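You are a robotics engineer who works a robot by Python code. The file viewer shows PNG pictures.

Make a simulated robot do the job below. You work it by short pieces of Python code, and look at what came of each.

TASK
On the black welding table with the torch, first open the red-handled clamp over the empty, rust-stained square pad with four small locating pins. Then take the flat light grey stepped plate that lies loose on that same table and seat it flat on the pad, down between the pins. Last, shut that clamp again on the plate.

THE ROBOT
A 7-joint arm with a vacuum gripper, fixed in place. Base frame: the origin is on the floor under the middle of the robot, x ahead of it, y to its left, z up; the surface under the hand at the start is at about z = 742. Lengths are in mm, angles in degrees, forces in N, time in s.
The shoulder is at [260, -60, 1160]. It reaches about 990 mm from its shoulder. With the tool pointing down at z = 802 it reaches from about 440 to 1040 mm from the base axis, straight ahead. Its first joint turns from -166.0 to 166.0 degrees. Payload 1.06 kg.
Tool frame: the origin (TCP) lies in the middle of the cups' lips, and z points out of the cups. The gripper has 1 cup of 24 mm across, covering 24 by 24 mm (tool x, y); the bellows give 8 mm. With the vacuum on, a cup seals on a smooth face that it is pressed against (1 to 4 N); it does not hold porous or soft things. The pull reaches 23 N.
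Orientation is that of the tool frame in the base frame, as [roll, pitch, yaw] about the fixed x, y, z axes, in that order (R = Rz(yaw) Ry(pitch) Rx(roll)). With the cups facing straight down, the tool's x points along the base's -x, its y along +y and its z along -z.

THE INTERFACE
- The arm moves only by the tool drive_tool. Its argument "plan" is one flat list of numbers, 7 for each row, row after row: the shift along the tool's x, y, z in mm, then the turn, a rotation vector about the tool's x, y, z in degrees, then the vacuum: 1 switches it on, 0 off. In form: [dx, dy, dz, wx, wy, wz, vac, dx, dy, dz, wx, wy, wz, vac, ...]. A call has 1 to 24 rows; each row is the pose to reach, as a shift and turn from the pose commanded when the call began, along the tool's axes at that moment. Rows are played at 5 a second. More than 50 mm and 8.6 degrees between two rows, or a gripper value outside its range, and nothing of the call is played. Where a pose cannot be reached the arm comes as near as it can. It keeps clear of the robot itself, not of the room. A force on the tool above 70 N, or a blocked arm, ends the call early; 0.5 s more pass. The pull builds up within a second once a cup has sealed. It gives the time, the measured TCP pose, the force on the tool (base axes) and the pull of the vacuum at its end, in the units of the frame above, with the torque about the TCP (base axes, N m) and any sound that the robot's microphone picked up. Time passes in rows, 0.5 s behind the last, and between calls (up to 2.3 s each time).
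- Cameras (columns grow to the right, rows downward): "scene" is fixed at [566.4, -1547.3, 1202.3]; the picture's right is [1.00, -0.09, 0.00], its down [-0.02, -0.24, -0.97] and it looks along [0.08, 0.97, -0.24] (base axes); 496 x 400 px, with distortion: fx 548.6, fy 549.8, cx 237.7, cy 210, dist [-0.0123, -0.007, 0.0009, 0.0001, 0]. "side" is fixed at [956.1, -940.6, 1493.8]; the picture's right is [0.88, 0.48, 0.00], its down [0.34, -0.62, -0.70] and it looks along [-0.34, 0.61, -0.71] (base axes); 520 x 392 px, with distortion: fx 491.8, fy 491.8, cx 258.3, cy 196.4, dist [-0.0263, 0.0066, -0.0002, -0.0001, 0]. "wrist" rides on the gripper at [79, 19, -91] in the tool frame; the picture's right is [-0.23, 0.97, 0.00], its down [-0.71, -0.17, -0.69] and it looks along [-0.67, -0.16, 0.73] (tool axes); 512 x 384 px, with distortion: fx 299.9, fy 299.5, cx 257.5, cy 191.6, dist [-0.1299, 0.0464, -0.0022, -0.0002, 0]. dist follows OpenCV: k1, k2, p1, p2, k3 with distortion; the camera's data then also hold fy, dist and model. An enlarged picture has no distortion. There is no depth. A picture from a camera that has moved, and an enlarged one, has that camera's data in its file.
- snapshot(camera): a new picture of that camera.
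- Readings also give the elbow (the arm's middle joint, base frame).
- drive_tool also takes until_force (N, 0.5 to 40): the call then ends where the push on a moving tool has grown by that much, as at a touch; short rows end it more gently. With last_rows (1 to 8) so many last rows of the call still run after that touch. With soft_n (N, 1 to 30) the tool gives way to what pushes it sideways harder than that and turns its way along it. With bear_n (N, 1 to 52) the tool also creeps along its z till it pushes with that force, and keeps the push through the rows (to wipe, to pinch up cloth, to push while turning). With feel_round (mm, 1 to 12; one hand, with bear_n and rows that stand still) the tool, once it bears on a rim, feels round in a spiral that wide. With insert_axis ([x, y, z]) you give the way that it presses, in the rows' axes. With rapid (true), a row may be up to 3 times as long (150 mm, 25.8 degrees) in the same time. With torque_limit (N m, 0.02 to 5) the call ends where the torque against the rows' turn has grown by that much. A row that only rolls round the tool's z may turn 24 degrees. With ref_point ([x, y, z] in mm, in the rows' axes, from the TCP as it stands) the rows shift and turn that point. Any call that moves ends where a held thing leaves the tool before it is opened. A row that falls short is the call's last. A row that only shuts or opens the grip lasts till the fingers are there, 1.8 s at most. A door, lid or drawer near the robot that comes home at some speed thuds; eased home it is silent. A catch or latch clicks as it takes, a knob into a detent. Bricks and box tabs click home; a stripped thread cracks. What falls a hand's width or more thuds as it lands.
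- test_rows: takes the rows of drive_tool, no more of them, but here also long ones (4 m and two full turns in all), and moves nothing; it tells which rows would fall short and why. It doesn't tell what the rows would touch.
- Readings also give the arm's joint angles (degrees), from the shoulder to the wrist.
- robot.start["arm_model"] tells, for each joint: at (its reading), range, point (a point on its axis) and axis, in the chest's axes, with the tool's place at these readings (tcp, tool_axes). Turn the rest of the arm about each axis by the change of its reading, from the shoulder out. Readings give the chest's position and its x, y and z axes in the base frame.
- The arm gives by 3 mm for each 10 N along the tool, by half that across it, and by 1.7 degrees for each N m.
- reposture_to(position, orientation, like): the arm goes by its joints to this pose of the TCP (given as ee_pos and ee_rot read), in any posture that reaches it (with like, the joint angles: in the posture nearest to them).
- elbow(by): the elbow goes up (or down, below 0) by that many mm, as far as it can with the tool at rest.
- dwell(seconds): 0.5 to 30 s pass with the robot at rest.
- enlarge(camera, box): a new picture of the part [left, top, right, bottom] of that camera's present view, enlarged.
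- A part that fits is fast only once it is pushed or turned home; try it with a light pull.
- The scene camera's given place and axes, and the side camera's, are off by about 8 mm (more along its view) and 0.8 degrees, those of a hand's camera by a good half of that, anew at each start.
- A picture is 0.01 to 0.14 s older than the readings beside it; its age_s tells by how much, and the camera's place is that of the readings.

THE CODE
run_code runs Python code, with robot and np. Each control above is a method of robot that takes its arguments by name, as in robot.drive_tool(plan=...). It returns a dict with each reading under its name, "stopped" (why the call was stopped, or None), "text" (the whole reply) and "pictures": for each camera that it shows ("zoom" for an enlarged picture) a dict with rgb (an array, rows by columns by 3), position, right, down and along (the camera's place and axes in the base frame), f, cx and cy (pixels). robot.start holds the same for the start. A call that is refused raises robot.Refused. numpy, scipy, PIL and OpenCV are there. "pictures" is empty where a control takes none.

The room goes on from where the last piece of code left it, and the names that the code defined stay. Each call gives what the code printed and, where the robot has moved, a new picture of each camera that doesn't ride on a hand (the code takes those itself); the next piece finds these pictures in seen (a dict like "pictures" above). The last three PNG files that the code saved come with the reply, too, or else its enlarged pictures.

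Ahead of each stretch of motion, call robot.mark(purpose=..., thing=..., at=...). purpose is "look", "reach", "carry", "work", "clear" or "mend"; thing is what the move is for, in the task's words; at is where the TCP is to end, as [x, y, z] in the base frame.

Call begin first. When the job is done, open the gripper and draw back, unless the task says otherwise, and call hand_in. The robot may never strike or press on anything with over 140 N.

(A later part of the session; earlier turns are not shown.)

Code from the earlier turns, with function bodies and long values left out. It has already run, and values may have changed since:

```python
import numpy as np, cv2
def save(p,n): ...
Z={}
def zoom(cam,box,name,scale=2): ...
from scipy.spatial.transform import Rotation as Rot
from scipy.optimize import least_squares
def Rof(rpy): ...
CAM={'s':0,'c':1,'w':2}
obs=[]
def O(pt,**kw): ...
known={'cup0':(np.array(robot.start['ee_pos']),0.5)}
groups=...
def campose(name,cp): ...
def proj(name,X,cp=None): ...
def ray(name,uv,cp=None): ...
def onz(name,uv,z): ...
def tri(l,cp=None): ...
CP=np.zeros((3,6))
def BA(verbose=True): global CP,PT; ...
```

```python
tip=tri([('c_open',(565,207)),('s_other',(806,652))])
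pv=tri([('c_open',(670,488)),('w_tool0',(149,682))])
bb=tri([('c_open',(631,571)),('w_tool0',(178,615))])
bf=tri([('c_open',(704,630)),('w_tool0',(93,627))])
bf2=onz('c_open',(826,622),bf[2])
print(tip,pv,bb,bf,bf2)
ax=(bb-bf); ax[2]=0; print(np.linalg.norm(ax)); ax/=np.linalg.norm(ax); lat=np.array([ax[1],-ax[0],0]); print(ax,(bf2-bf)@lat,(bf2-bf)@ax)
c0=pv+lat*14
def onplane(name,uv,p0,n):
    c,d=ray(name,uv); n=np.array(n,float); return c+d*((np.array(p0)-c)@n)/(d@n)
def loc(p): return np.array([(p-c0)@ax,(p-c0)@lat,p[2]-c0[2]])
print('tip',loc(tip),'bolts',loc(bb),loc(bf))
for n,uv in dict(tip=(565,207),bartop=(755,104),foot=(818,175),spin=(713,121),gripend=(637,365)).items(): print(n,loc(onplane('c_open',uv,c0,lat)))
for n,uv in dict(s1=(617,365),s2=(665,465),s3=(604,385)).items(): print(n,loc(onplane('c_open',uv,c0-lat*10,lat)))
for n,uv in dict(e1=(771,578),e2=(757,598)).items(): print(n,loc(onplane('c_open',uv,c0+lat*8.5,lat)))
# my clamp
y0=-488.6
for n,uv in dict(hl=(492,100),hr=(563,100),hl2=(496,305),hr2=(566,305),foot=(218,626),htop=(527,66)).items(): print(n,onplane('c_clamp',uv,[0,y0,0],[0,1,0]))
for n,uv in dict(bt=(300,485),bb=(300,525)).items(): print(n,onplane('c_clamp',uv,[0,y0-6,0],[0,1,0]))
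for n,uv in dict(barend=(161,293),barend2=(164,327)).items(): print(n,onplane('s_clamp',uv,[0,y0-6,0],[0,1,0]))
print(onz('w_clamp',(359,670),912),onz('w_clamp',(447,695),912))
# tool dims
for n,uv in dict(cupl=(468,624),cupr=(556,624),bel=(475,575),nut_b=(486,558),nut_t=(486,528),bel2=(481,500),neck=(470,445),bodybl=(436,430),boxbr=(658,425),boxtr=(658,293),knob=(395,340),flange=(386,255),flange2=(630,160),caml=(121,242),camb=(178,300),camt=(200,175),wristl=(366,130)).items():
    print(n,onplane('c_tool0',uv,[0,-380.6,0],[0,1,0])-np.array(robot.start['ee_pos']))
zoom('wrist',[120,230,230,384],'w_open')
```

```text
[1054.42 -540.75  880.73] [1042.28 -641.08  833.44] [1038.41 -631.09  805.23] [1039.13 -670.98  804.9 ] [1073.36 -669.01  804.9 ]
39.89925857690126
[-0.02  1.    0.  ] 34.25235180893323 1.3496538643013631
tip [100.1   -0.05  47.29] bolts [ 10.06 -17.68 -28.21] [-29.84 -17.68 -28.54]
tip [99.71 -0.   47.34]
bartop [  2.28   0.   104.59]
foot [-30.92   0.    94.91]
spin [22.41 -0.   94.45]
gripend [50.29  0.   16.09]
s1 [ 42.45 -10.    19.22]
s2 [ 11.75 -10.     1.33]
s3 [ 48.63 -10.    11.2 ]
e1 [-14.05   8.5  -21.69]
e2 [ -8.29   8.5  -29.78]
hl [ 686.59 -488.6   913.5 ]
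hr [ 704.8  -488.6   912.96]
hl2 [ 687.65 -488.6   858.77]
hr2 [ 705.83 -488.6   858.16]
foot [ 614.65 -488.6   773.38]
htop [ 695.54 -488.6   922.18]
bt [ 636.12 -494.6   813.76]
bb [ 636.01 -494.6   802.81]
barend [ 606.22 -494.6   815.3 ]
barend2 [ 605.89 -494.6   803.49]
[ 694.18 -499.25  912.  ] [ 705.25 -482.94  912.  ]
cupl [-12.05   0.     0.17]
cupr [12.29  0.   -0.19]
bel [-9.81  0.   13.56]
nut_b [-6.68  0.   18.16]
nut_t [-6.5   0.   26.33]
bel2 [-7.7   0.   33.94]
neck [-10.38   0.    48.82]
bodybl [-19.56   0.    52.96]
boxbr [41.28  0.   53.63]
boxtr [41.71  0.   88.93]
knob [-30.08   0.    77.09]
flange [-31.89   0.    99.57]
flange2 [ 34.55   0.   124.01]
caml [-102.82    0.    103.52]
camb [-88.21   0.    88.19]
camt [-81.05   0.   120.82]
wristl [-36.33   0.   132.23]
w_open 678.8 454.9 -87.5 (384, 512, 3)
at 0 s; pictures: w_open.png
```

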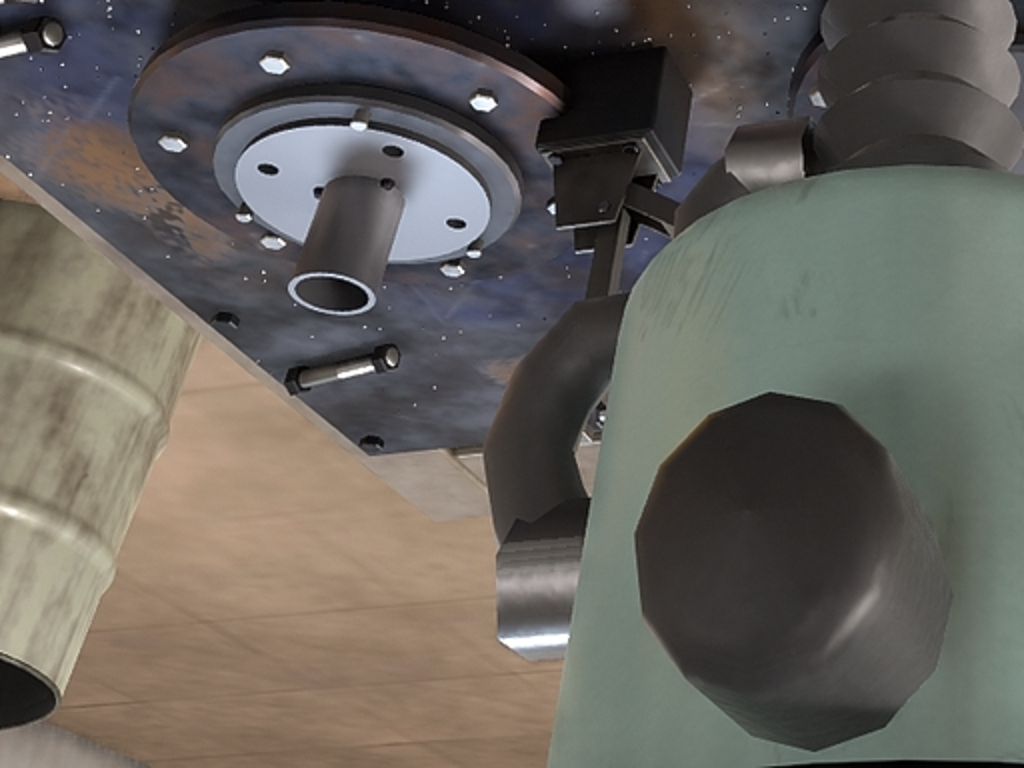

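```python
from scipy.interpolate import BSpline
R0=Rof([180,0,180])
def Rz(a): return Rot.from_euler('z',a,degrees=True).as_matrix()
def Ry(a): return Rot.from_euler('y',a,degrees=True).as_matrix()
cmd=[np.array(robot.start['ee_pos'],float),Rof(robot.start['ee_rot'])]
last=robot.start
def rows(poses,vac):
    p0,Rr=cmd; out=[]
    for i,(p,R) in enumerate(poses):
        v=vac[i] if hasattr(vac,'__len__') else vac
        out+=list(Rr.T@(np.array(p)-p0))+list(np.degrees(Rot.from_matrix(Rr.T@R).as_rotvec()))+[v]
    return [float(x) for x in out]
def go(poses,vac,**kw):
    global last
    r=robot.drive_tool(plan=rows(poses,vac),**kw); last=r
    if r['stopped']: cmd[0]=np.array(r['ee_pos'],float); cmd[1]=Rof(r['ee_rot'])
    else: cmd[0]=np.array(poses[-1][0],float); cmd[1]=poses[-1][1]
    print(r['text']); return r
def curve(ctrl,n,R1=None,rspan=(0,1),ramp=0.25):
    P=np.array([cmd[0]]+[np.array(c,float) for c in ctrl]); k=min(3,len(P)-1)
    t=np.r_[np.zeros(k),np.linspace(0,1,len(P)-k+1),np.ones(k)]
    Q=BSpline(t,P,k)(np.linspace(0,1,600)); L=np.r_[0,np.cumsum(np.linalg.norm(np.diff(Q,axis=0),axis=1))]
    tt=(np.arange(n)+.5)/n; v=np.minimum(1,np.minimum(tt,1-tt)/ramp); s=np.cumsum(v)/v.sum()
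    Ra=cmd[1]; R1=Ra if R1 is None else R1; w=Rot.from_matrix(Ra.T@R1).as_rotvec(); out=[]
    for si in s:
        a=np.clip((si-rspan[0])/(rspan[1]-rspan[0]),0,1)
        out.append((np.array([np.interp(si*L[-1],L,Q[:,j]) for j in range(3)]),Ra@Rot.from_rotvec(w*a).as_matrix()))
    return out
YC=-488.6; HP=np.array([696.2,YC,787.])
def open_pt(th,r=118):
    a=np.radians(th); return HP+np.array([r*np.sin(a)-9*np.cos(a)-12,0,r*np.cos(a)+9*np.sin(a)])
path=curve([[655,YC,985],[667,YC,905]],10,R0)
print(robot.test_rows(plan=rows(path+[(open_pt(t),R0) for t in (20,40,58)]+[([880,-394,900],Rz(58.65)@R0),([880,-394,750],Rz(58.65)@R0),([720,-440,960],Rz(30)@R0),([565,-513,770],R0)],0))['text'])
robot.mark(purpose='reach',thing='red-handled clamp',at=[667,YC,905])
r=go(path,0)
zoom('side',[195,140,325,300],'s_tool1')
zoom('scene',[195,170,305,260],'c_tool1')
save(robot.snapshot(camera='wrist')['pictures']['wrist'],'w1.png')
```

```text
every row is in reach
clock: 3.2
ee_pos: [665.7, -488.1, 907.9]
ee_rot: [179.9, -0.1, -179.9]
wrist_force: [0.0, -0.1, 0.4]
torque: [-0.02, -0.04, 0.01]
pull: 0.2
joint angles: [39.7, 51.1, -0.2, 94.8, 0.2, 34.1, -40.1]
elbow: [525.1, -280.5, 1390.0]
joints allow a turn about the tool's z of: [250.0, -180.0]
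chest position: [261.2, -0.7, 1159.5]
chest axes: [[1.0, 0.0, -0.0011], [0.0, 1.0, 0.001], [0.0011, -0.001, 1.0]]
s_tool1 1202.0 255.7 137.8 (392, 520, 3)
c_tool1 2406.7 193.8 175.1 (394, 496, 3)
at 3 s; pictures: scene, side, s_tool1.png, c_tool1.png, w1.png
```

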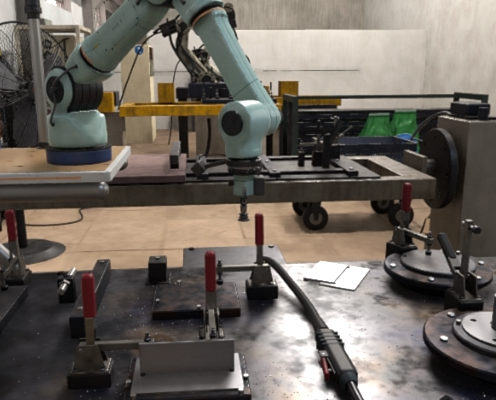

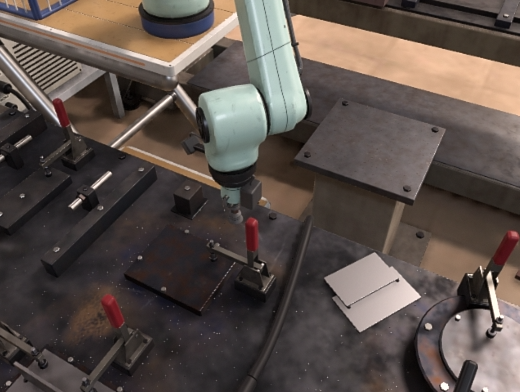

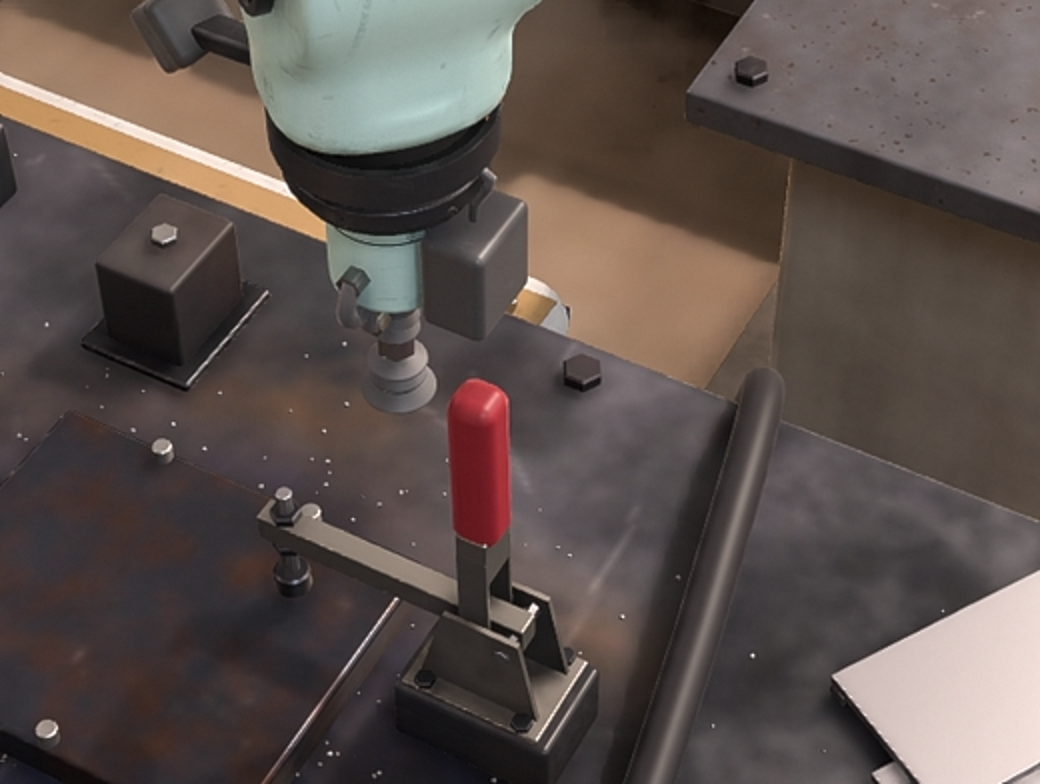

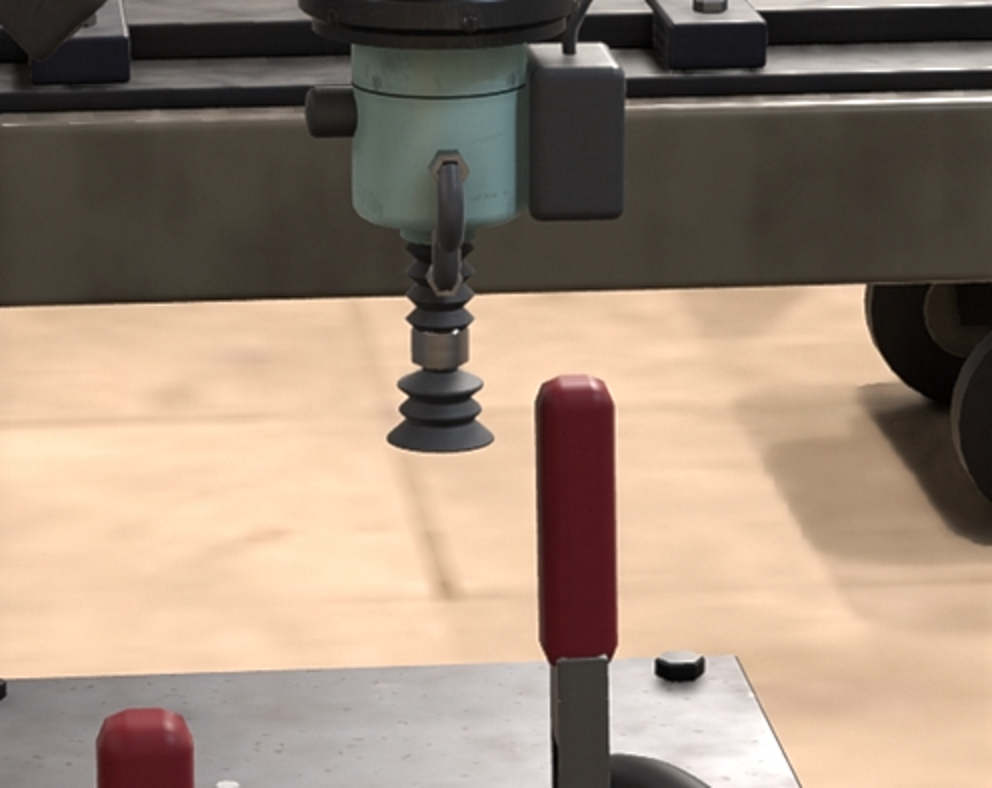

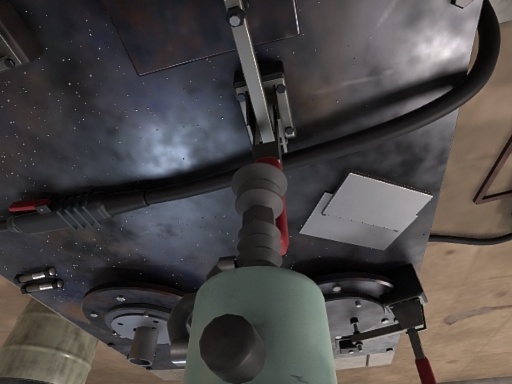

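```python
s=robot.snapshot(camera='wrist'); print(s.keys())
w=s['pictures']['wrist']; w0=robot.start['pictures']['wrist']
Rs=Rof(robot.start['ee_rot']); camoff=Rs.T@(w0['position']-np.array(robot.start['ee_pos'])); camR=Rs.T@np.array([w0['right'],w0['down'],w0['along']]).T
def pose_from(w):
    R=np.array([w['right'],w['down'],w['along']]).T@np.linalg.inv(camR); return w['position']-R@camoff,R
print(camoff,pose_from(w)[0])
print(tri([('s_tool1',(399,385)),('c_tool1',(440.5,438))]))
zoom('wrist',[295,160,440,260],'w1_plate')
zoom('wrist',[120,0,320,150],'w1_clamp')
for n in 'ABCDEFGH': print(n,proj('w1_plate',PT[n]))
for n in ['spin','pad_nr','pad_fr','b1','b2']: print(n,proj('w1_clamp',PT[n]))
```

```text
dict_keys(['stopped', 'text', 'taken', 'pictures'])
[ 78.93  18.94 -91.66] [ 666.63 -486.78  906.8 ]
[ 664.85 -486.63  908.74]
w1_plate 991.3 -124.5 126.3 (384, 512, 3)
w1_clamp 706.7 351.5 482.5 (384, 512, 3)
A [372.01 126.82]
B [969.36 289.55]
C [724.16 526.5 ]
D [181.87 400.15]
E [199.65 260.31]
F [854.1  424.19]
G [612.99 655.72]
H [ 25.89 529.65]
spin [585.45 110.49]
pad_nr [118.   390.64]
pad_fr [906.16 186.09]
b1 [622.92 511.05]
b2 [679.75 706.32]
at 3 s; pictures: w1_plate.png, w1_clamp.png
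```

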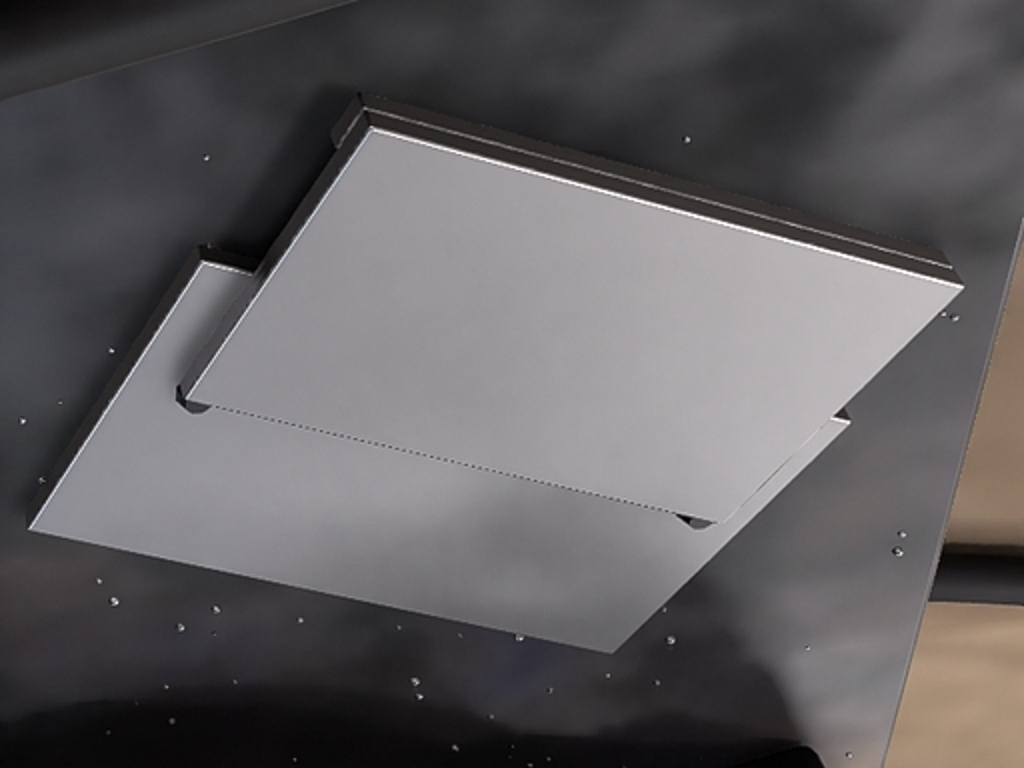

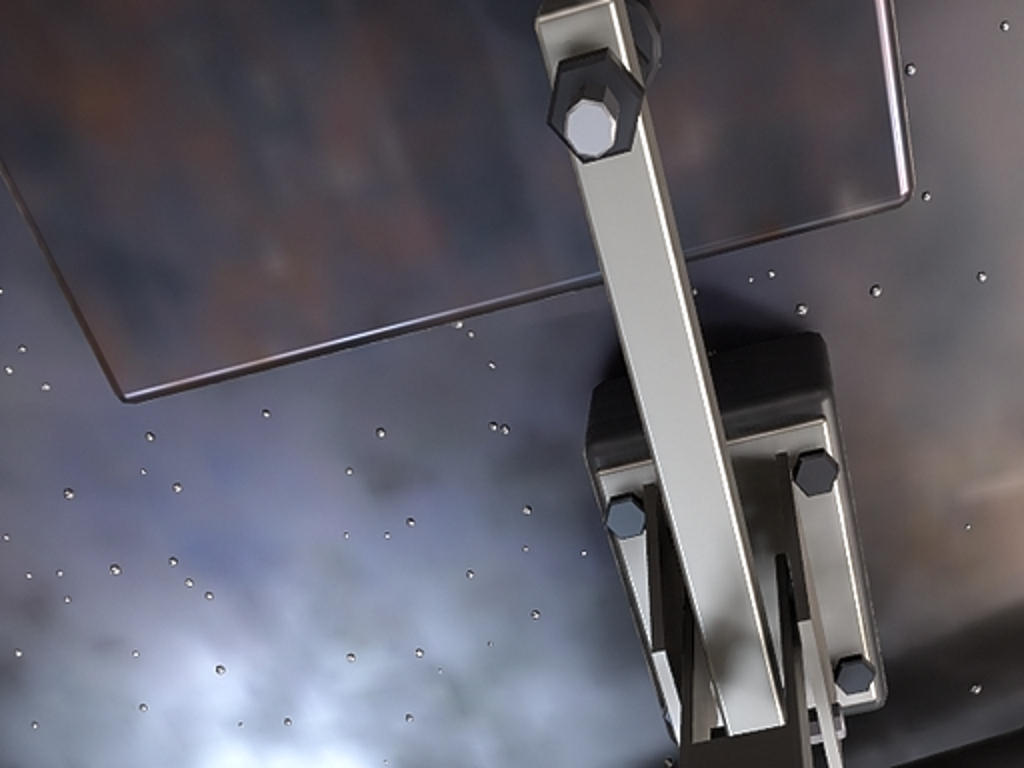

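```python
for n,uv in dict(A=(371,127),B=(963,287),C=(722,524),D=(184,400),E=(201,261),F=(851,421),G=(612,654),H=(29,529),t1=(687,139),t2=(206,157),t4=(955,317),t5=(902,534),t6=(898,551),t7=(671,640),t8=(519,637)).items(): O(n,w1_plate=uv)
for n,uv in dict(spin=(591,128),pad_nr=(125,400),pad_fr=(906,197),b1=(626,517)).items(): O(n,w1_clamp=uv)
O('b3',w1_clamp=(815,473),w_clamp=(525,323)); O('b4',w1_clamp=(854,676),w_clamp=(570,449))
O('cup1',s_tool1=(399,385),c_tool1=(440.5,438)); known['cup1']=(pose_from(w)[0],0.7)
groups[-1]+=['b3','b4']
VP={}
def campose(name,cp):
    p=Z[name]; i=CAM[name[0]]
    Rc=np.array([p['right'],p['down'],p['along']]).T
    e=cp[i]+VP.get(name.split('_')[0],0)
    return np.array(p['position'])+Rc@e[:3], Rc@Rot.from_rotvec(np.radians(e[3:])).as_matrix()
def BA(verbose=True):
    global CP,PT
    names=list(dict.fromkeys(o[0] for o in obs))
    views=list(dict.fromkeys(o[1].split('_')[0] for o in obs if o[1][0]=='w')); nv=6*len(views)
    X0=np.array([known[n][0] if n in known else tri([(k,v) for p,k,v in obs if p==n]) for n in names])
    ix={n:i for i,n in enumerate(names)}
    sig=np.array([[5,5,9,.5,.5,.5],[5,5,9,.5,.5,.5],[3,3,6,.3,.3,.3]])
    def res(x):
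        cp=x[:18].reshape(3,6); vp=x[18:18+nv].reshape(-1,6); X=x[18+nv:].reshape(-1,3)
        for v,e in zip(views,vp): VP[v]=e.copy()
        r=[(proj(k,X[ix[p]],cp)-v)/1.2 for p,k,v in obs]
        r.append((cp/sig).ravel()); r.append((vp/[.5,.5,.5,.08,.08,.08]).ravel())
        for n,(v,s) in known.items(): r.append((X[ix[n]]-v)/s)
        for g in groups:
            z=np.array([X[ix[n],2] for n in g]); r.append((z-z.mean())/0.2)
        return np.concatenate(r)
    s=least_squares(res,np.r_[CP.ravel(),np.zeros(nv),X0.ravel()],loss='soft_l1',f_scale=2); res(s.x)
    CP=s.x[:18].reshape(3,6); X=s.x[18+nv:].reshape(-1,3); PT={n:X[ix[n]] for n in names}
    sd=np.sqrt(np.diag(np.linalg.inv(s.jac.T@s.jac)))[18+nv:].reshape(-1,3)
    print(CP,VP,'cost',s.cost)
    if verbose:
        for n in names: print(n,PT[n],sd[ix[n]],[round(float(np.linalg.norm(proj(k,PT[n])-v)),1) for p,k,v in obs if p==n])
BA()
```

```text
[[  3.01  -2.59  -0.67   0.36  -0.1    0.14]
 [  3.7    5.24  -9.15  -0.33  -0.42   0.29]
 [ -0.89   0.07 -10.36   0.26   0.03  -0.15]] {'w': array([ 0.35,  0.24,  0.27, -0.01,  0.01, -0.09]), 'w1': array([-0.38, -0.24, -0.34,  0.03, -0.01,  0.07])} cost 24.224041939654924
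A [ 806.52 -416.09  751.07] [0.76 0.8  0.92] [0.5, 0.5, 0.1, 0.6]
B [ 868.27 -314.25  751.2 ] [0.95 0.98 0.93] [0.2, 1.2, 0.8, 0.6]
C [ 927.26 -350.1   751.28] [1.05 1.05 0.93] [0.2, 0.5, 0.4, 0.4]
D [ 865.68 -452.06  751.27] [0.88 0.9  0.92] [1.2, 0.8, 0.6]
E [ 835.38 -445.62  746.1 ] [0.81 0.85 0.94] [1.0, 0.4, 1.6, 0.7]
F [ 907.5  -326.26  746.1 ] [1.03 1.04 0.95] [0.5, 0.2, 0.4]
G [ 975.11 -367.18  746.25] [1.15 1.14 0.96] [1.0, 0.3, 0.4, 1.1]
H [ 903.25 -486.1   746.12] [0.96 0.98 0.95] [0.5, 0.3, 0.4]
P1 [ 570.73 -584.72  768.04] [0.69 0.78 0.87] [0.7, 0.7, 0.5]
P2 [ 490.29 -549.68  768.08] [0.75 0.87 0.88] [0.5, 0.4]
P3 [ 530.5  -454.11  768.03] [0.65 0.82 0.88] [0.2, 0.2]
P4 [ 600.43 -453.78  767.98] [0.57 0.65 0.87] [0.7, 0.5, 0.8]
spin [ 615.4  -489.24  824.66] [0.54 0.59 0.73] [0.7, 0.9, 0.4, 1.1, 0.8, 0.1, 0.8]
htop [ 697.04 -488.62  920.56] [0.56 0.6  0.58] [0.5, 0.3, 0.8]
b1 [ 682.39 -505.67  776.93] [0.6  0.67 0.85] [0.1, 0.5, 0.3]
b2 [ 722.01 -505.54  776.95] [0.65 0.76 0.86] [0.3, 0.5]
piv [ 712.28 -502.75  805.81] [0.63 0.77 0.86] [0.3, 0.4]
t1 [ 829.87 -361.17  741.94] [0.83 0.87 0.95] [0.5, 0.6, 1.2, 0.3]
t2 [ 814.81 -442.22  741.98] [0.78 0.82 0.95] [0.7, 0.3, 0.5]
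t3 [ 885.03 -311.23  742.03] [1.   1.02 0.96] [0.2, 0.1]
t4 [ 886.56 -308.89  742.05] [1.   1.02 0.96] [1.2, 0.4, 0.5]
t5 [ 952.12 -308.83  742.02] [1.14 1.14 0.97] [0.2, 0.4, 0.4, 0.2]
t6 [ 957.88 -308.79  742.1 ] [1.16 1.16 0.97] [0.4, 0.6, 0.3, 0.5]
t7 [ 979.47 -353.22  742.07] [1.17 1.16 0.97] [0.7, 0.3, 0.7, 0.5]
t8 [ 970.53 -385.93  742.04] [1.13 1.12 0.97] [0.4, 0.3, 0.7, 0.2]
t9 [ 721.83 -423.36  742.02] [0.66 0.74 0.96] [0.1, 0.1]
pad_nr [ 649.18 -587.1   760.15] [0.68 0.78 0.88] [1.4, 0.9, 0.4, 0.8, 0.8]
pad_nl [ 482.62 -588.33  760.32] [0.82 0.94 0.9 ] [1.9, 2.2]
pad_fl [ 481.92 -451.18  760.16] [0.73 0.91 0.9 ] [0.4, 0.6]
pad_fr [ 648.57 -451.27  760.28] [0.57 0.63 0.89] [0.5, 0.6, 0.5, 0.5]
cup0 [ 598.17 -380.54 1089.11] [0.46 0.45 0.45] [0.8, 0.4, 0.2]
b3 [ 682.22 -472.78  776.91] [0.61 0.65 0.88] [0.5, 0.8]
b4 [ 722.17 -472.77  776.93] [0.67 0.69 0.88] [0.1, 0.1]
cup1 [ 666.06 -486.84  906.94] [0.52 0.56 0.56] [0.8, 0.2]
at 3 s; pictures: none, as the robot has not moved
```

```python
YC=-489.1; HP=np.array([697.4,YC,784.5])
cmd[0]=np.array([666.3,-487.2,907.0])
path=[(np.array([671,-488.5,904.]),R0)]+[(open_pt(t),R0) for t in (0,2,4.5,7.5,11,15,20,25,30,35,40,44,46)]
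robot.mark(purpose='work',thing='red-handled clamp',at=list(map(float,open_pt(58))))
r=go(path,0)
zoom('scene',[225,190,345,305],'c_tool2')
zoom('side',[215,180,365,310],'s_tool2')
```

```text
clock: 6.4
ee_pos: [764.1, -489.6, 873.0]
ee_rot: [179.9, -0.1, -179.8]
wrist_force: [-0.3, 0.0, 0.3]
torque: [0.0, -0.05, 0.02]
pull: 0.0
joint angles: [35.4, 61.8, 1.4, 76.5, -1.8, 41.8, -33.4]
elbow: [572.1, -282.1, 1320.6]
joints allow a turn about the tool's z of: [240.0, -180.0]
chest position: [261.3, -0.7, 1159.5]
chest axes: [[1.0, 0.0, -0.0012], [0.0, 1.0, 0.001], [0.0012, -0.001, 1.0]]
c_tool2 1884.2 85.3 68.5 (394, 496, 3)
s_tool2 1478.1 164.2 49.2 (392, 520, 3)
at 6 s; pictures: scene, side, c_tool2.png, s_tool2.png
```

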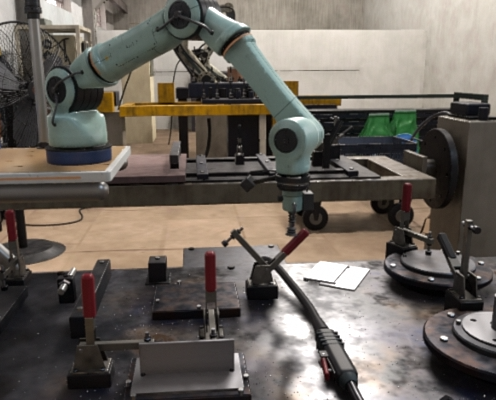

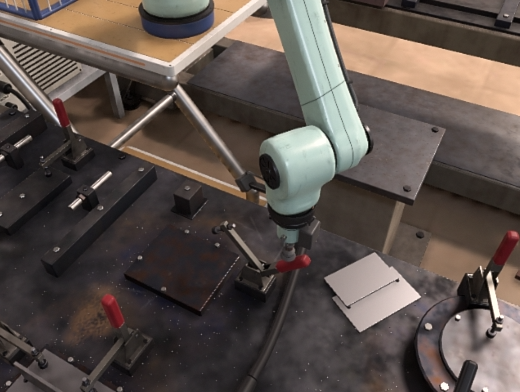

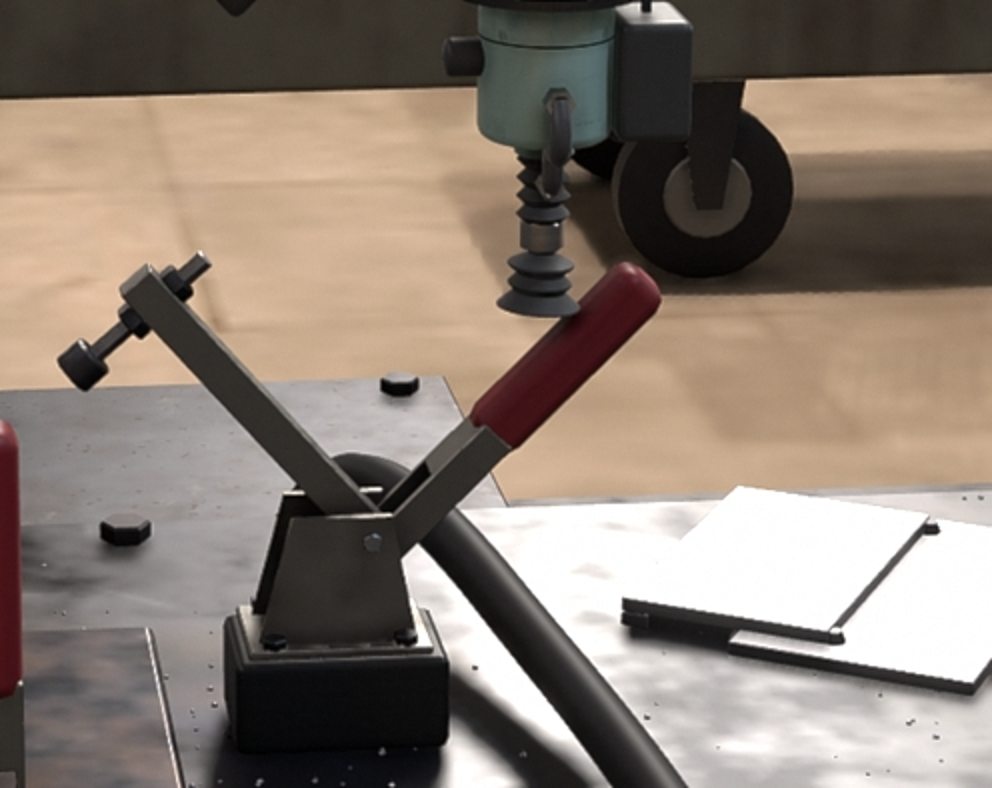

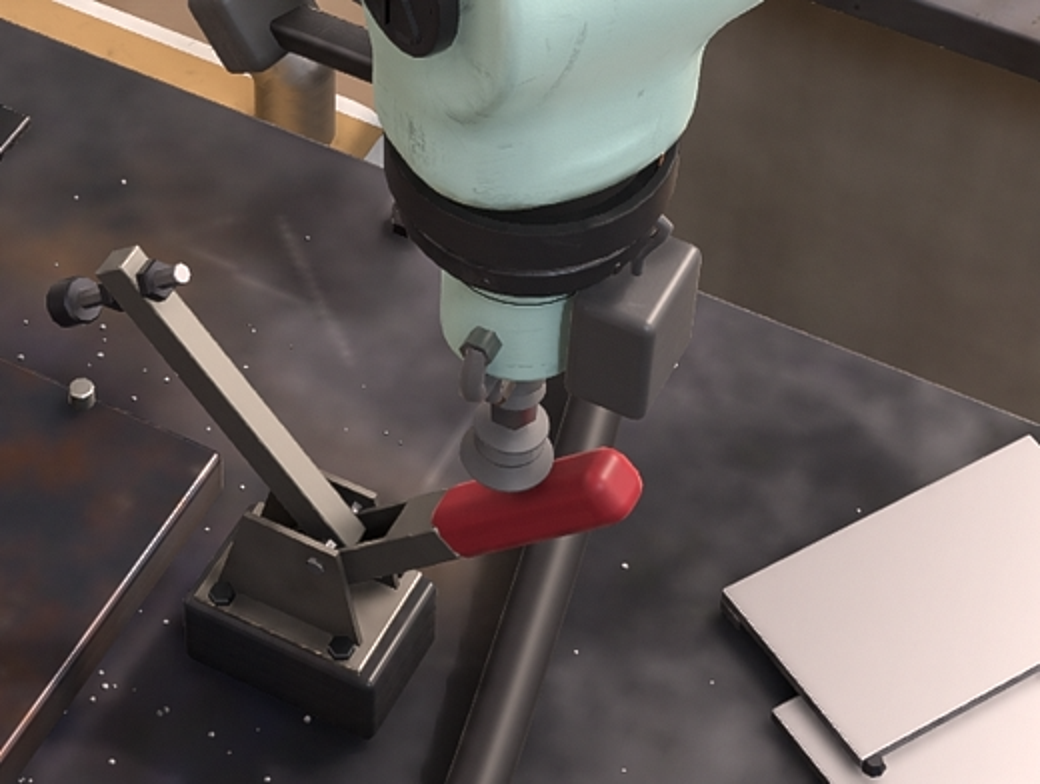

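```python
for n,uv in dict(tip=(645,278),grip=(492,433),bar=(140,280)).items(): print(n,onplane('c_tool2',uv,[0,YC,0],[0,1,0]))
w=robot.snapshot(camera='wrist')['pictures']['wrist']; print(pose_from(w)[0],tri([('s_tool2',(507,459)),('c_tool2',(538,304))]))
O('cup2',s_tool2=(507,459),c_tool2=(538,304)); known['cup2']=(pose_from(w)[0],0.7)
r=go([(open_pt(t),R0) for t in (48,50,52,54,56,58,60,62,64)],0,until_force=5)
zoom('scene',[225,190,345,305],'c_tool3')
zoom('side',[215,180,365,310],'s_tool3')
```

```text
tip [ 795.89 -489.1   881.44]
grip [ 750.32 -489.1   834.16]
bar [ 644.36 -489.1   885.41]
[ 765.57 -489.29  873.24] [ 763.93 -490.87  874.47]
clock: 8.6
ee_pos: [786.7, -491.1, 846.6]
ee_rot: [179.9, -0.1, -179.9]
wrist_force: [-2.8, -0.1, 4.6]
torque: [-0.01, -0.05, -0.01]
pull: 0.1
joint angles: [34.6, 66.7, 2.0, 70.4, -2.6, 43.0, -31.9]
elbow: [585.8, -283.5, 1287.4]
joints allow a turn about the tool's z of: [230.0, -170.0]
chest position: [261.1, -0.6, 1159.5]
chest axes: [[1.0, 0.0, -0.0011], [0.0, 1.0, 0.0009], [0.0011, -0.0009, 1.0]]
c_tool3 1884.2 85.3 68.5 (394, 496, 3)
s_tool3 1478.1 164.2 49.2 (392, 520, 3)
at 9 s; pictures: scene, side, c_tool3.png, s_tool3.png
```

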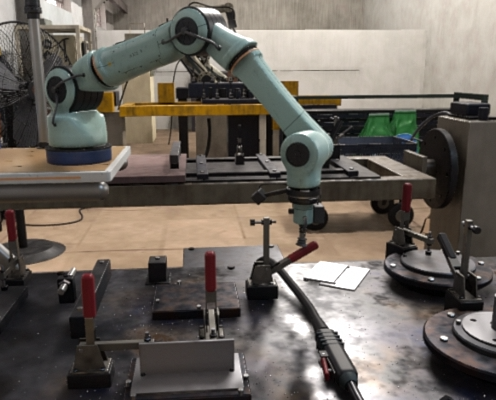

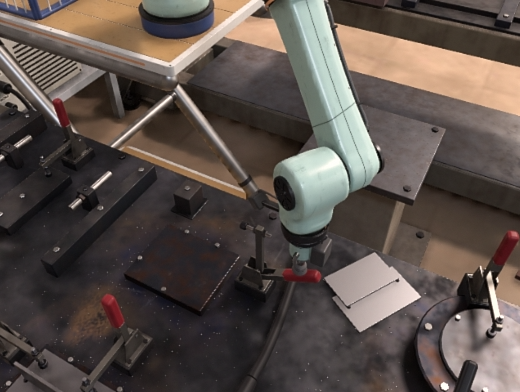

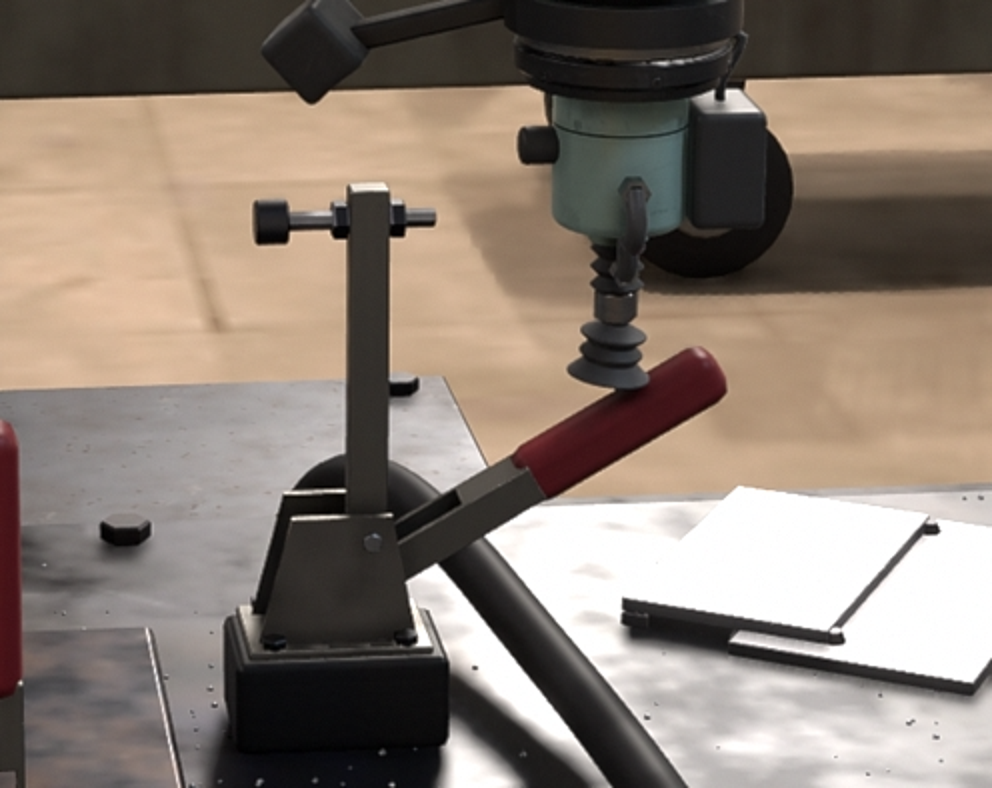

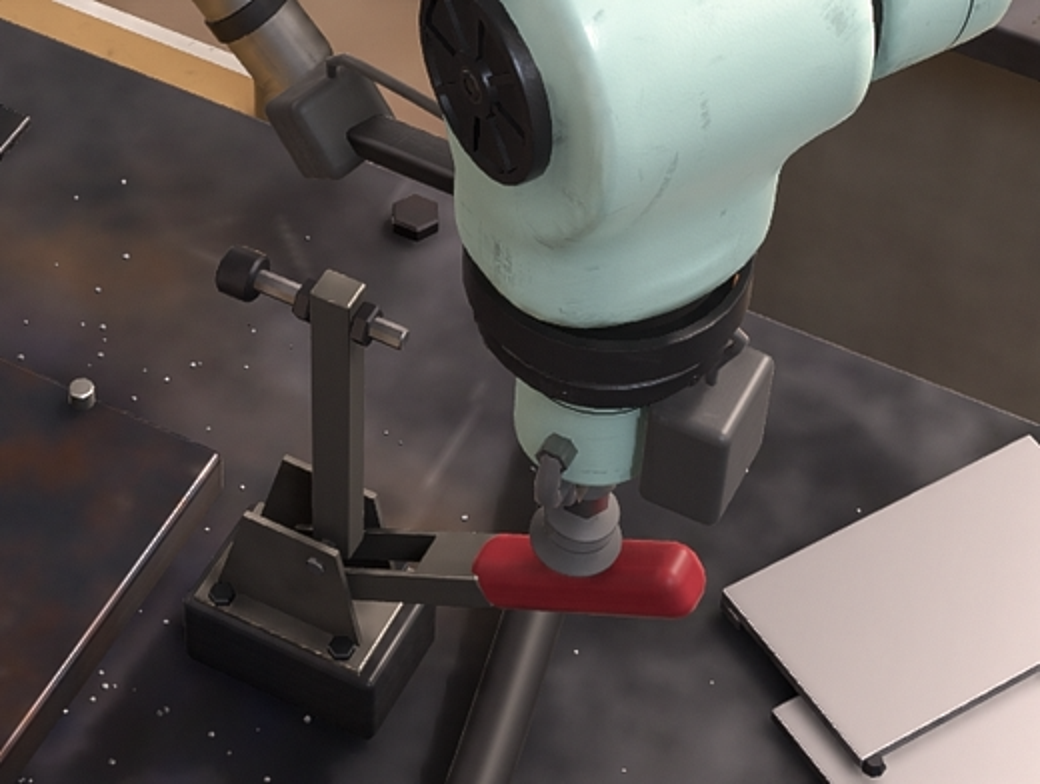

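```python
BA(False)
def plate_frame():
    u=sum(PT[b]-PT[a] for a,b in ['AB','DC','EF','HG']); u[2]=0; u/=np.linalg.norm(u); v=np.array([u[1],-u[0],0])
    cu=np.mean([PT[n]@u for n in 'ABCDEFGH']); cv=np.mean([PT[n]@v for n in 'ABGH'])
    c=cu*u+cv*v; c[2]=np.mean([PT[n][2] for n in 'ABCD']); return c,u,v
pc,pu,pv_=plate_frame(); print(pc,np.degrees(np.arctan2(pu[1],pu[0])))
for n in 'ABCDEFGH': print(n,(PT[n]-pc)@pu,(PT[n]-pc)@pv_)
gp=pc-4.5*pv_; print(gp)
robot.mark(purpose='reach',thing='flat light grey stepped plate',at=list(map(float,gp)))
path=curve([[783,-489,885],[845,-425,890],[gp[0],gp[1],840],[gp[0],gp[1],gp[2]+18]],11,R0)
r=go(path,0)
w=robot.snapshot(camera='wrist')['pictures']['wrist']; print(pose_from(w)[0])
zoom('wrist',[50,0,470,330],'w4_plate')
zoom('side',[315,235,430,336],'s_tool4')
zoom('scene',[295,235,378,302],'c_tool4')
```

```text
[[  3.97  -3.09  -1.54   0.32  -0.13   0.06]
 [  5.79   5.82 -10.61  -0.31  -0.51   0.27]
 [ -0.76   0.16 -10.2    0.27   0.11  -0.2 ]] {'w': array([ 0.27,  0.25,  0.08, -0.01,  0.02, -0.09]), 'w1': array([-0.29, -0.25, -0.14,  0.03, -0.01,  0.07])} cost 29.97061699742248
[ 889.   -395.12  750.52] 58.92291180482516
A -59.60994234834157 -59.621395653468355
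B 59.72081485639639 -59.4774787643755
C 59.569514815201956 9.666317866156314
D -59.773548825322045 9.729555754387237
E -69.95213495448182 -19.57995289216425
F 69.77144883036559 -19.62358636540517
G 69.74031169789455 59.530914445111385
H -69.4664640717136 59.56795997273241
[ 885.14 -392.8   750.52]
clock: 11.2
ee_pos: [884.1, -392.3, 769.9]
ee_rot: [179.9, -0.1, -179.8]
wrist_force: [-0.7, 0.3, 0.1]
torque: [0.0, -0.01, -0.03]
pull: 0.1
joint angles: [24.0, 79.0, 3.1, 56.0, -4.3, 45.1, -20.5]
elbow: [638.5, -224.8, 1201.9]
joints allow a turn about the tool's z of: [210.0, -180.0]
chest position: [261.5, -0.4, 1159.4]
chest axes: [[1.0, 0.0001, -0.0013], [-0.0001, 1.0, 0.0008], [0.0013, -0.0008, 1.0]]
[ 883.95 -393.31  766.94]
w4_plate 320.2 252.7 222.5 (384, 512, 3)
s_tool4 1892.5 -181.4 -148.7 (392, 520, 3)
c_tool4 3232.5 -334.4 -146.9 (394, 496, 3)
at 11 s; pictures: scene, side, w4_plate.png, s_tool4.png, c_tool4.png
```

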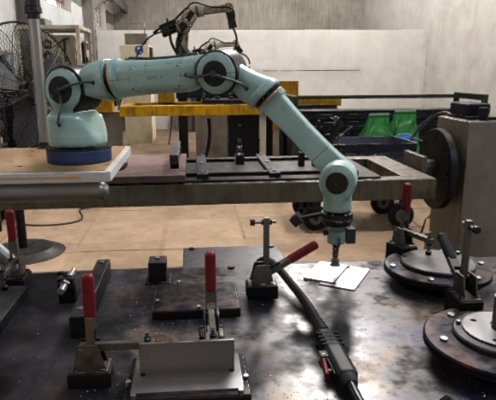

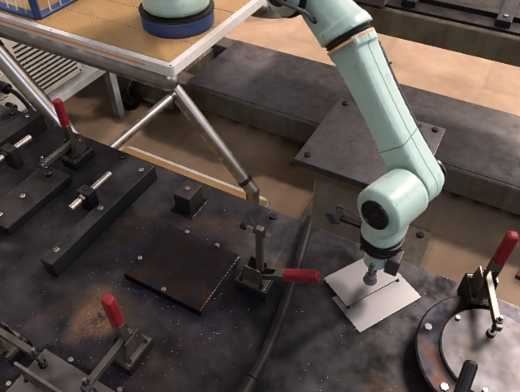

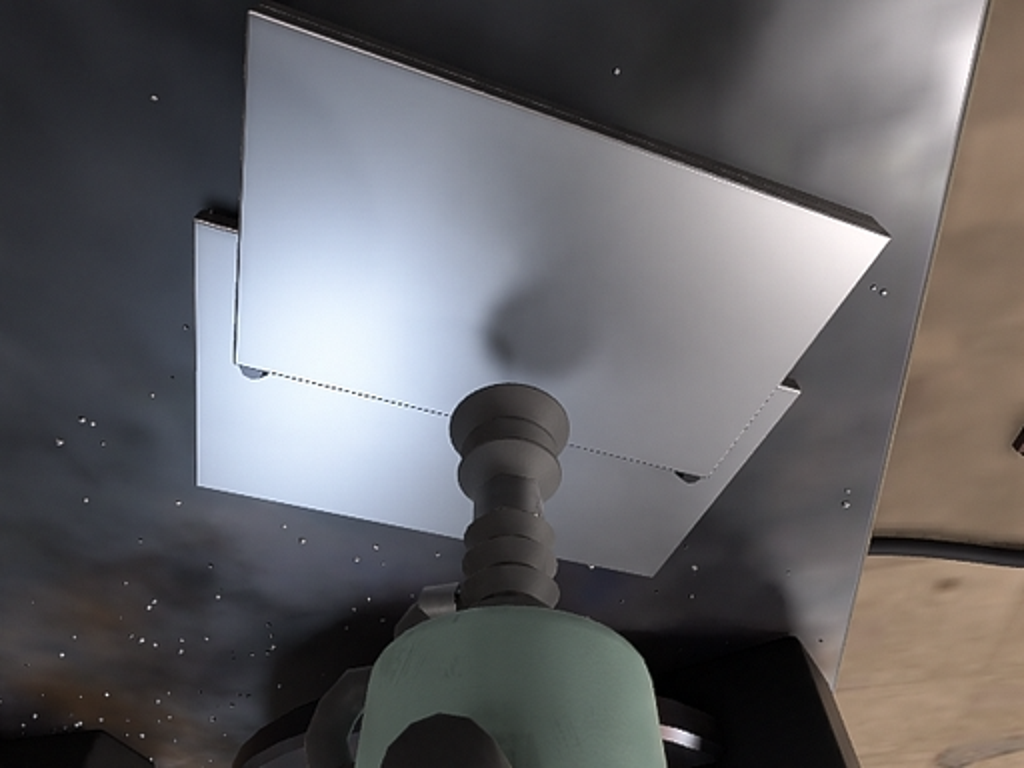

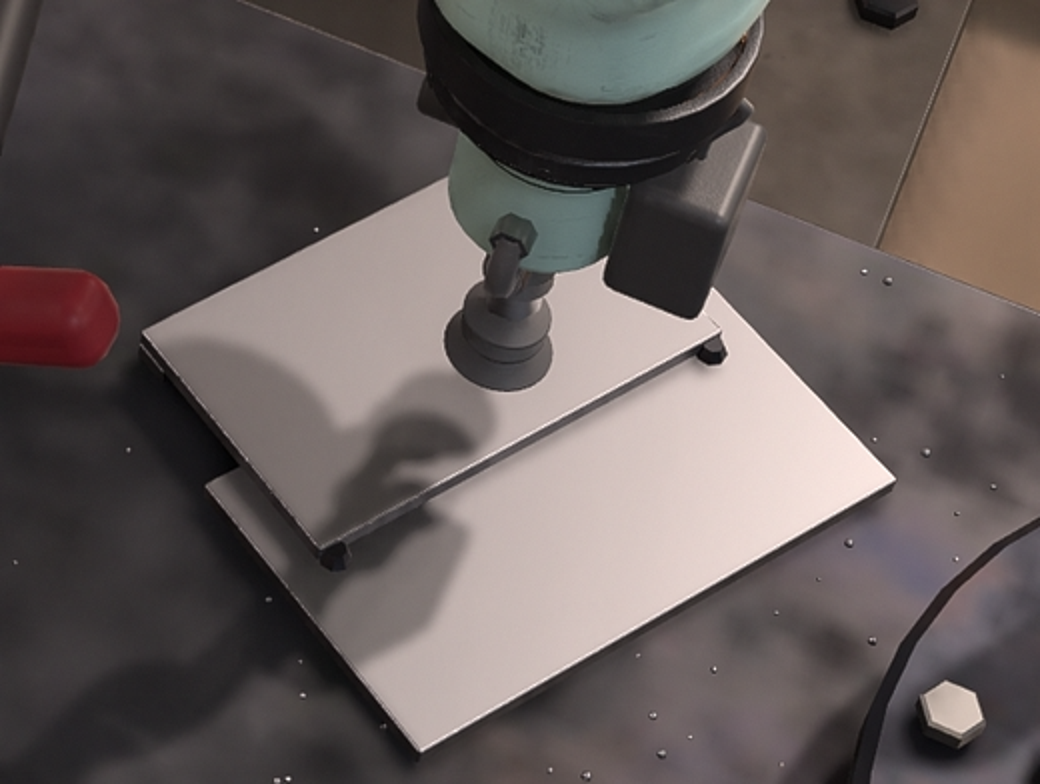

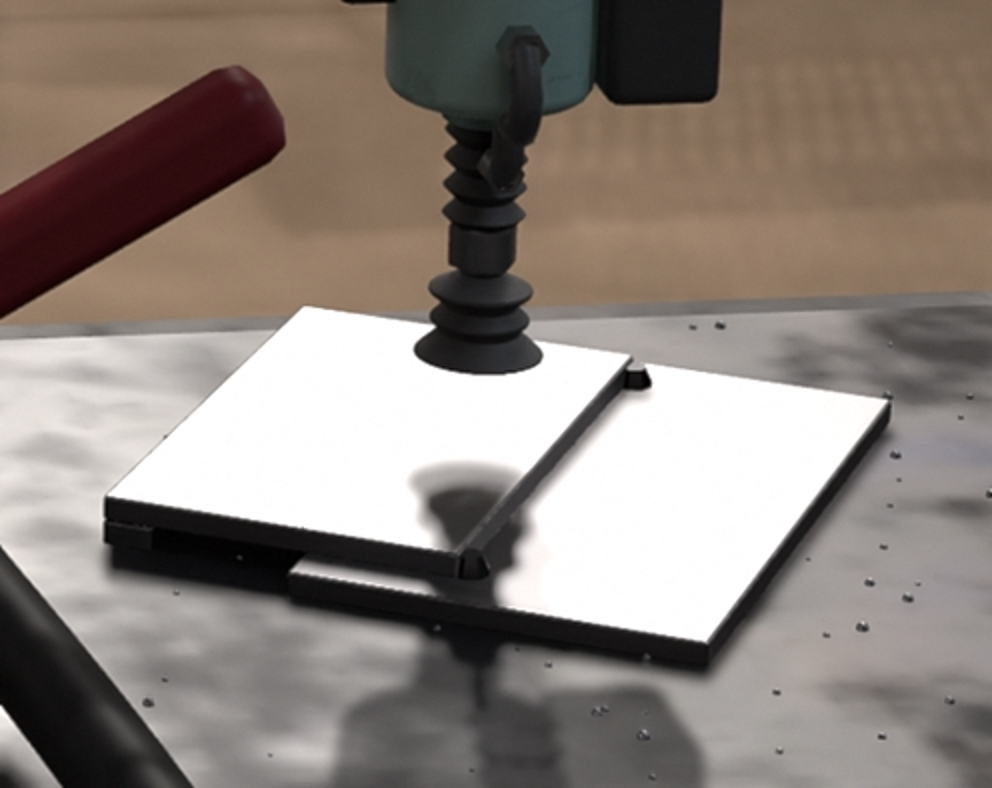

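```python
for n,uv in dict(A=(249,11),B=(890,238),C=(708,478),D=(235,364),E=(195,220),F=(801,392),G=(652,577),H=(197,485),t1=(617,71),t2=(154,98),t3=(874,287),t4=(883,292),t5=(848,491),t6=(846,504),t7=(694,567),t8=(592,566)).items(): O(n,w4_plate=uv)
O('cup4',s_tool4=(498,347),c_tool4=(478.5,352),w4_plate=(509.5,428)); known['cup4']=(pose_from(w)[0],0.7)
BA(False)
pc,pu,pv_=plate_frame(); print(pc,np.degrees(np.arctan2(pu[1],pu[0])))
for n in list('ABCDEFGH')+['cup4']: print(n,PT[n],(PT[n]-pc)@pu,(PT[n]-pc)@pv_,[round(float(np.linalg.norm(proj(k,PT[n])-v)),1) for p,k,v in obs if p==n])
for n in ['P1','P2','P3','P4','htop','spin','piv','pad_nr']: print(n,PT[n])
```

```text
[[  3.69  -2.7   -2.52   0.33  -0.14   0.18]
 [  4.33   5.81 -12.72  -0.33  -0.45   0.35]
 [ -0.48   0.51 -10.68   0.34   0.01  -0.15]] {'w': array([ 0.27,  0.06,  0.28, -0.01,  0.01, -0.08]), 'w1': array([-0.64, -0.69, -0.01,  0.04, -0.04,  0.06]), 'w4': array([ 0.28,  0.61, -0.33, -0.01,  0.02,  0.  ])} cost 39.945294334721034
[ 888.88 -395.78  749.79] 58.82983393512893
A [ 806.87 -415.94  749.72] -59.6950569242268 -59.73776371848105 [0.6, 0.6, 0.2, 0.4, 0.7]
B [ 868.84 -313.81  749.79] 59.764288674437815 -59.570497411706 [0.3, 1.3, 0.6, 0.3, 0.6]
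C [ 928.04 -349.75  749.84] 59.65143798161354 9.677021366777254 [0.4, 0.5, 0.4, 0.3, 0.8]
D [ 866.3  -451.97  749.83] -59.761919307093834 9.759661113761014 [1.5, 0.7, 0.5, 0.6]
E [ 835.96 -445.48  744.63] -69.91719466285109 -19.56270884167336 [0.5, 0.6, 2.1, 0.4, 1.3]
F [ 908.26 -325.88  744.67] 69.84385014700186 -19.598143945466166 [0.6, 0.1, 0.7, 0.9]
G [ 976.   -366.98  744.77] 69.73502285271829 59.62953483709479 [0.9, 0.4, 0.5, 0.9, 0.6]
H [ 903.91 -486.24  744.7 ] -69.62042876159929 59.67872629309325 [0.3, 0.6, 0.5, 0.6]
cup4 [ 884.47 -392.88  767.47] 0.2024189219460577 -5.275916416595862 [0.5, 1.4, 1.6]
P1 [ 570.39 -585.06  766.99]
P2 [ 489.68 -549.86  767.04]
P3 [ 530.04 -454.05  766.98]
P4 [ 600.22 -453.74  766.9 ]
htop [ 697.25 -488.65  919.94]
spin [ 615.27 -489.27  823.76]
piv [ 712.42 -502.8   804.72]
pad_nr [ 649.05 -587.49  759.03]
at 11 s; pictures: none, as the robot has not moved
```

```python
off=cmd[0]-PT['cup4']; print(off)
gp=pc-4.5*pv_
cmd[0]=PT['cup4'].copy()
r=go([(gp+[0,0,dz],R0) for dz in (12,7,3,0,-2,-4,-5)],1,until_force=4)
print(r['stopped'])
w=robot.snapshot(camera='wrist')['pictures']['wrist']; print(pose_from(w)[0])
zoom('wrist',[30,0,490,345],'w5_plate')
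zoom('scene',[295,235,378,302],'c_tool5')
```

```text
[0.67 0.08 1.05]
clock: 12.7
ee_pos: [885.0, -393.0, 753.3]
ee_rot: [179.9, -0.2, -179.9]
wrist_force: [-1.3, -0.5, -0.1]
torque: [-0.01, -0.03, 0.04]
pull: 22.7
joint angles: [24.1, 81.4, 3.4, 53.6, -4.7, 45.2, -20.3]
elbow: [640.0, -227.7, 1184.2]
joints allow a turn about the tool's z of: [210.0, -180.0]
chest position: [261.1, -0.2, 1159.5]
chest axes: [[1.0, 0.0, -0.001], [0.0, 1.0, 0.0006], [0.001, -0.0006, 1.0]]
stopped in row 5: the force on the tool changed by as much as was asked; the commanded pose now lies on the row's line, as far along as the tool got
stopped in row 5: the force on the tool changed by as much as was asked; the commanded pose now lies on the row's line, as far along as the tool got
[ 886.3  -393.87  752.76]
w5_plate 304.4 252.8 212.2 (384, 512, 3)
c_tool5 3232.5 -334.4 -146.9 (394, 496, 3)
at 13 s; pictures: scene, side, w5_plate.png, c_tool5.png
```

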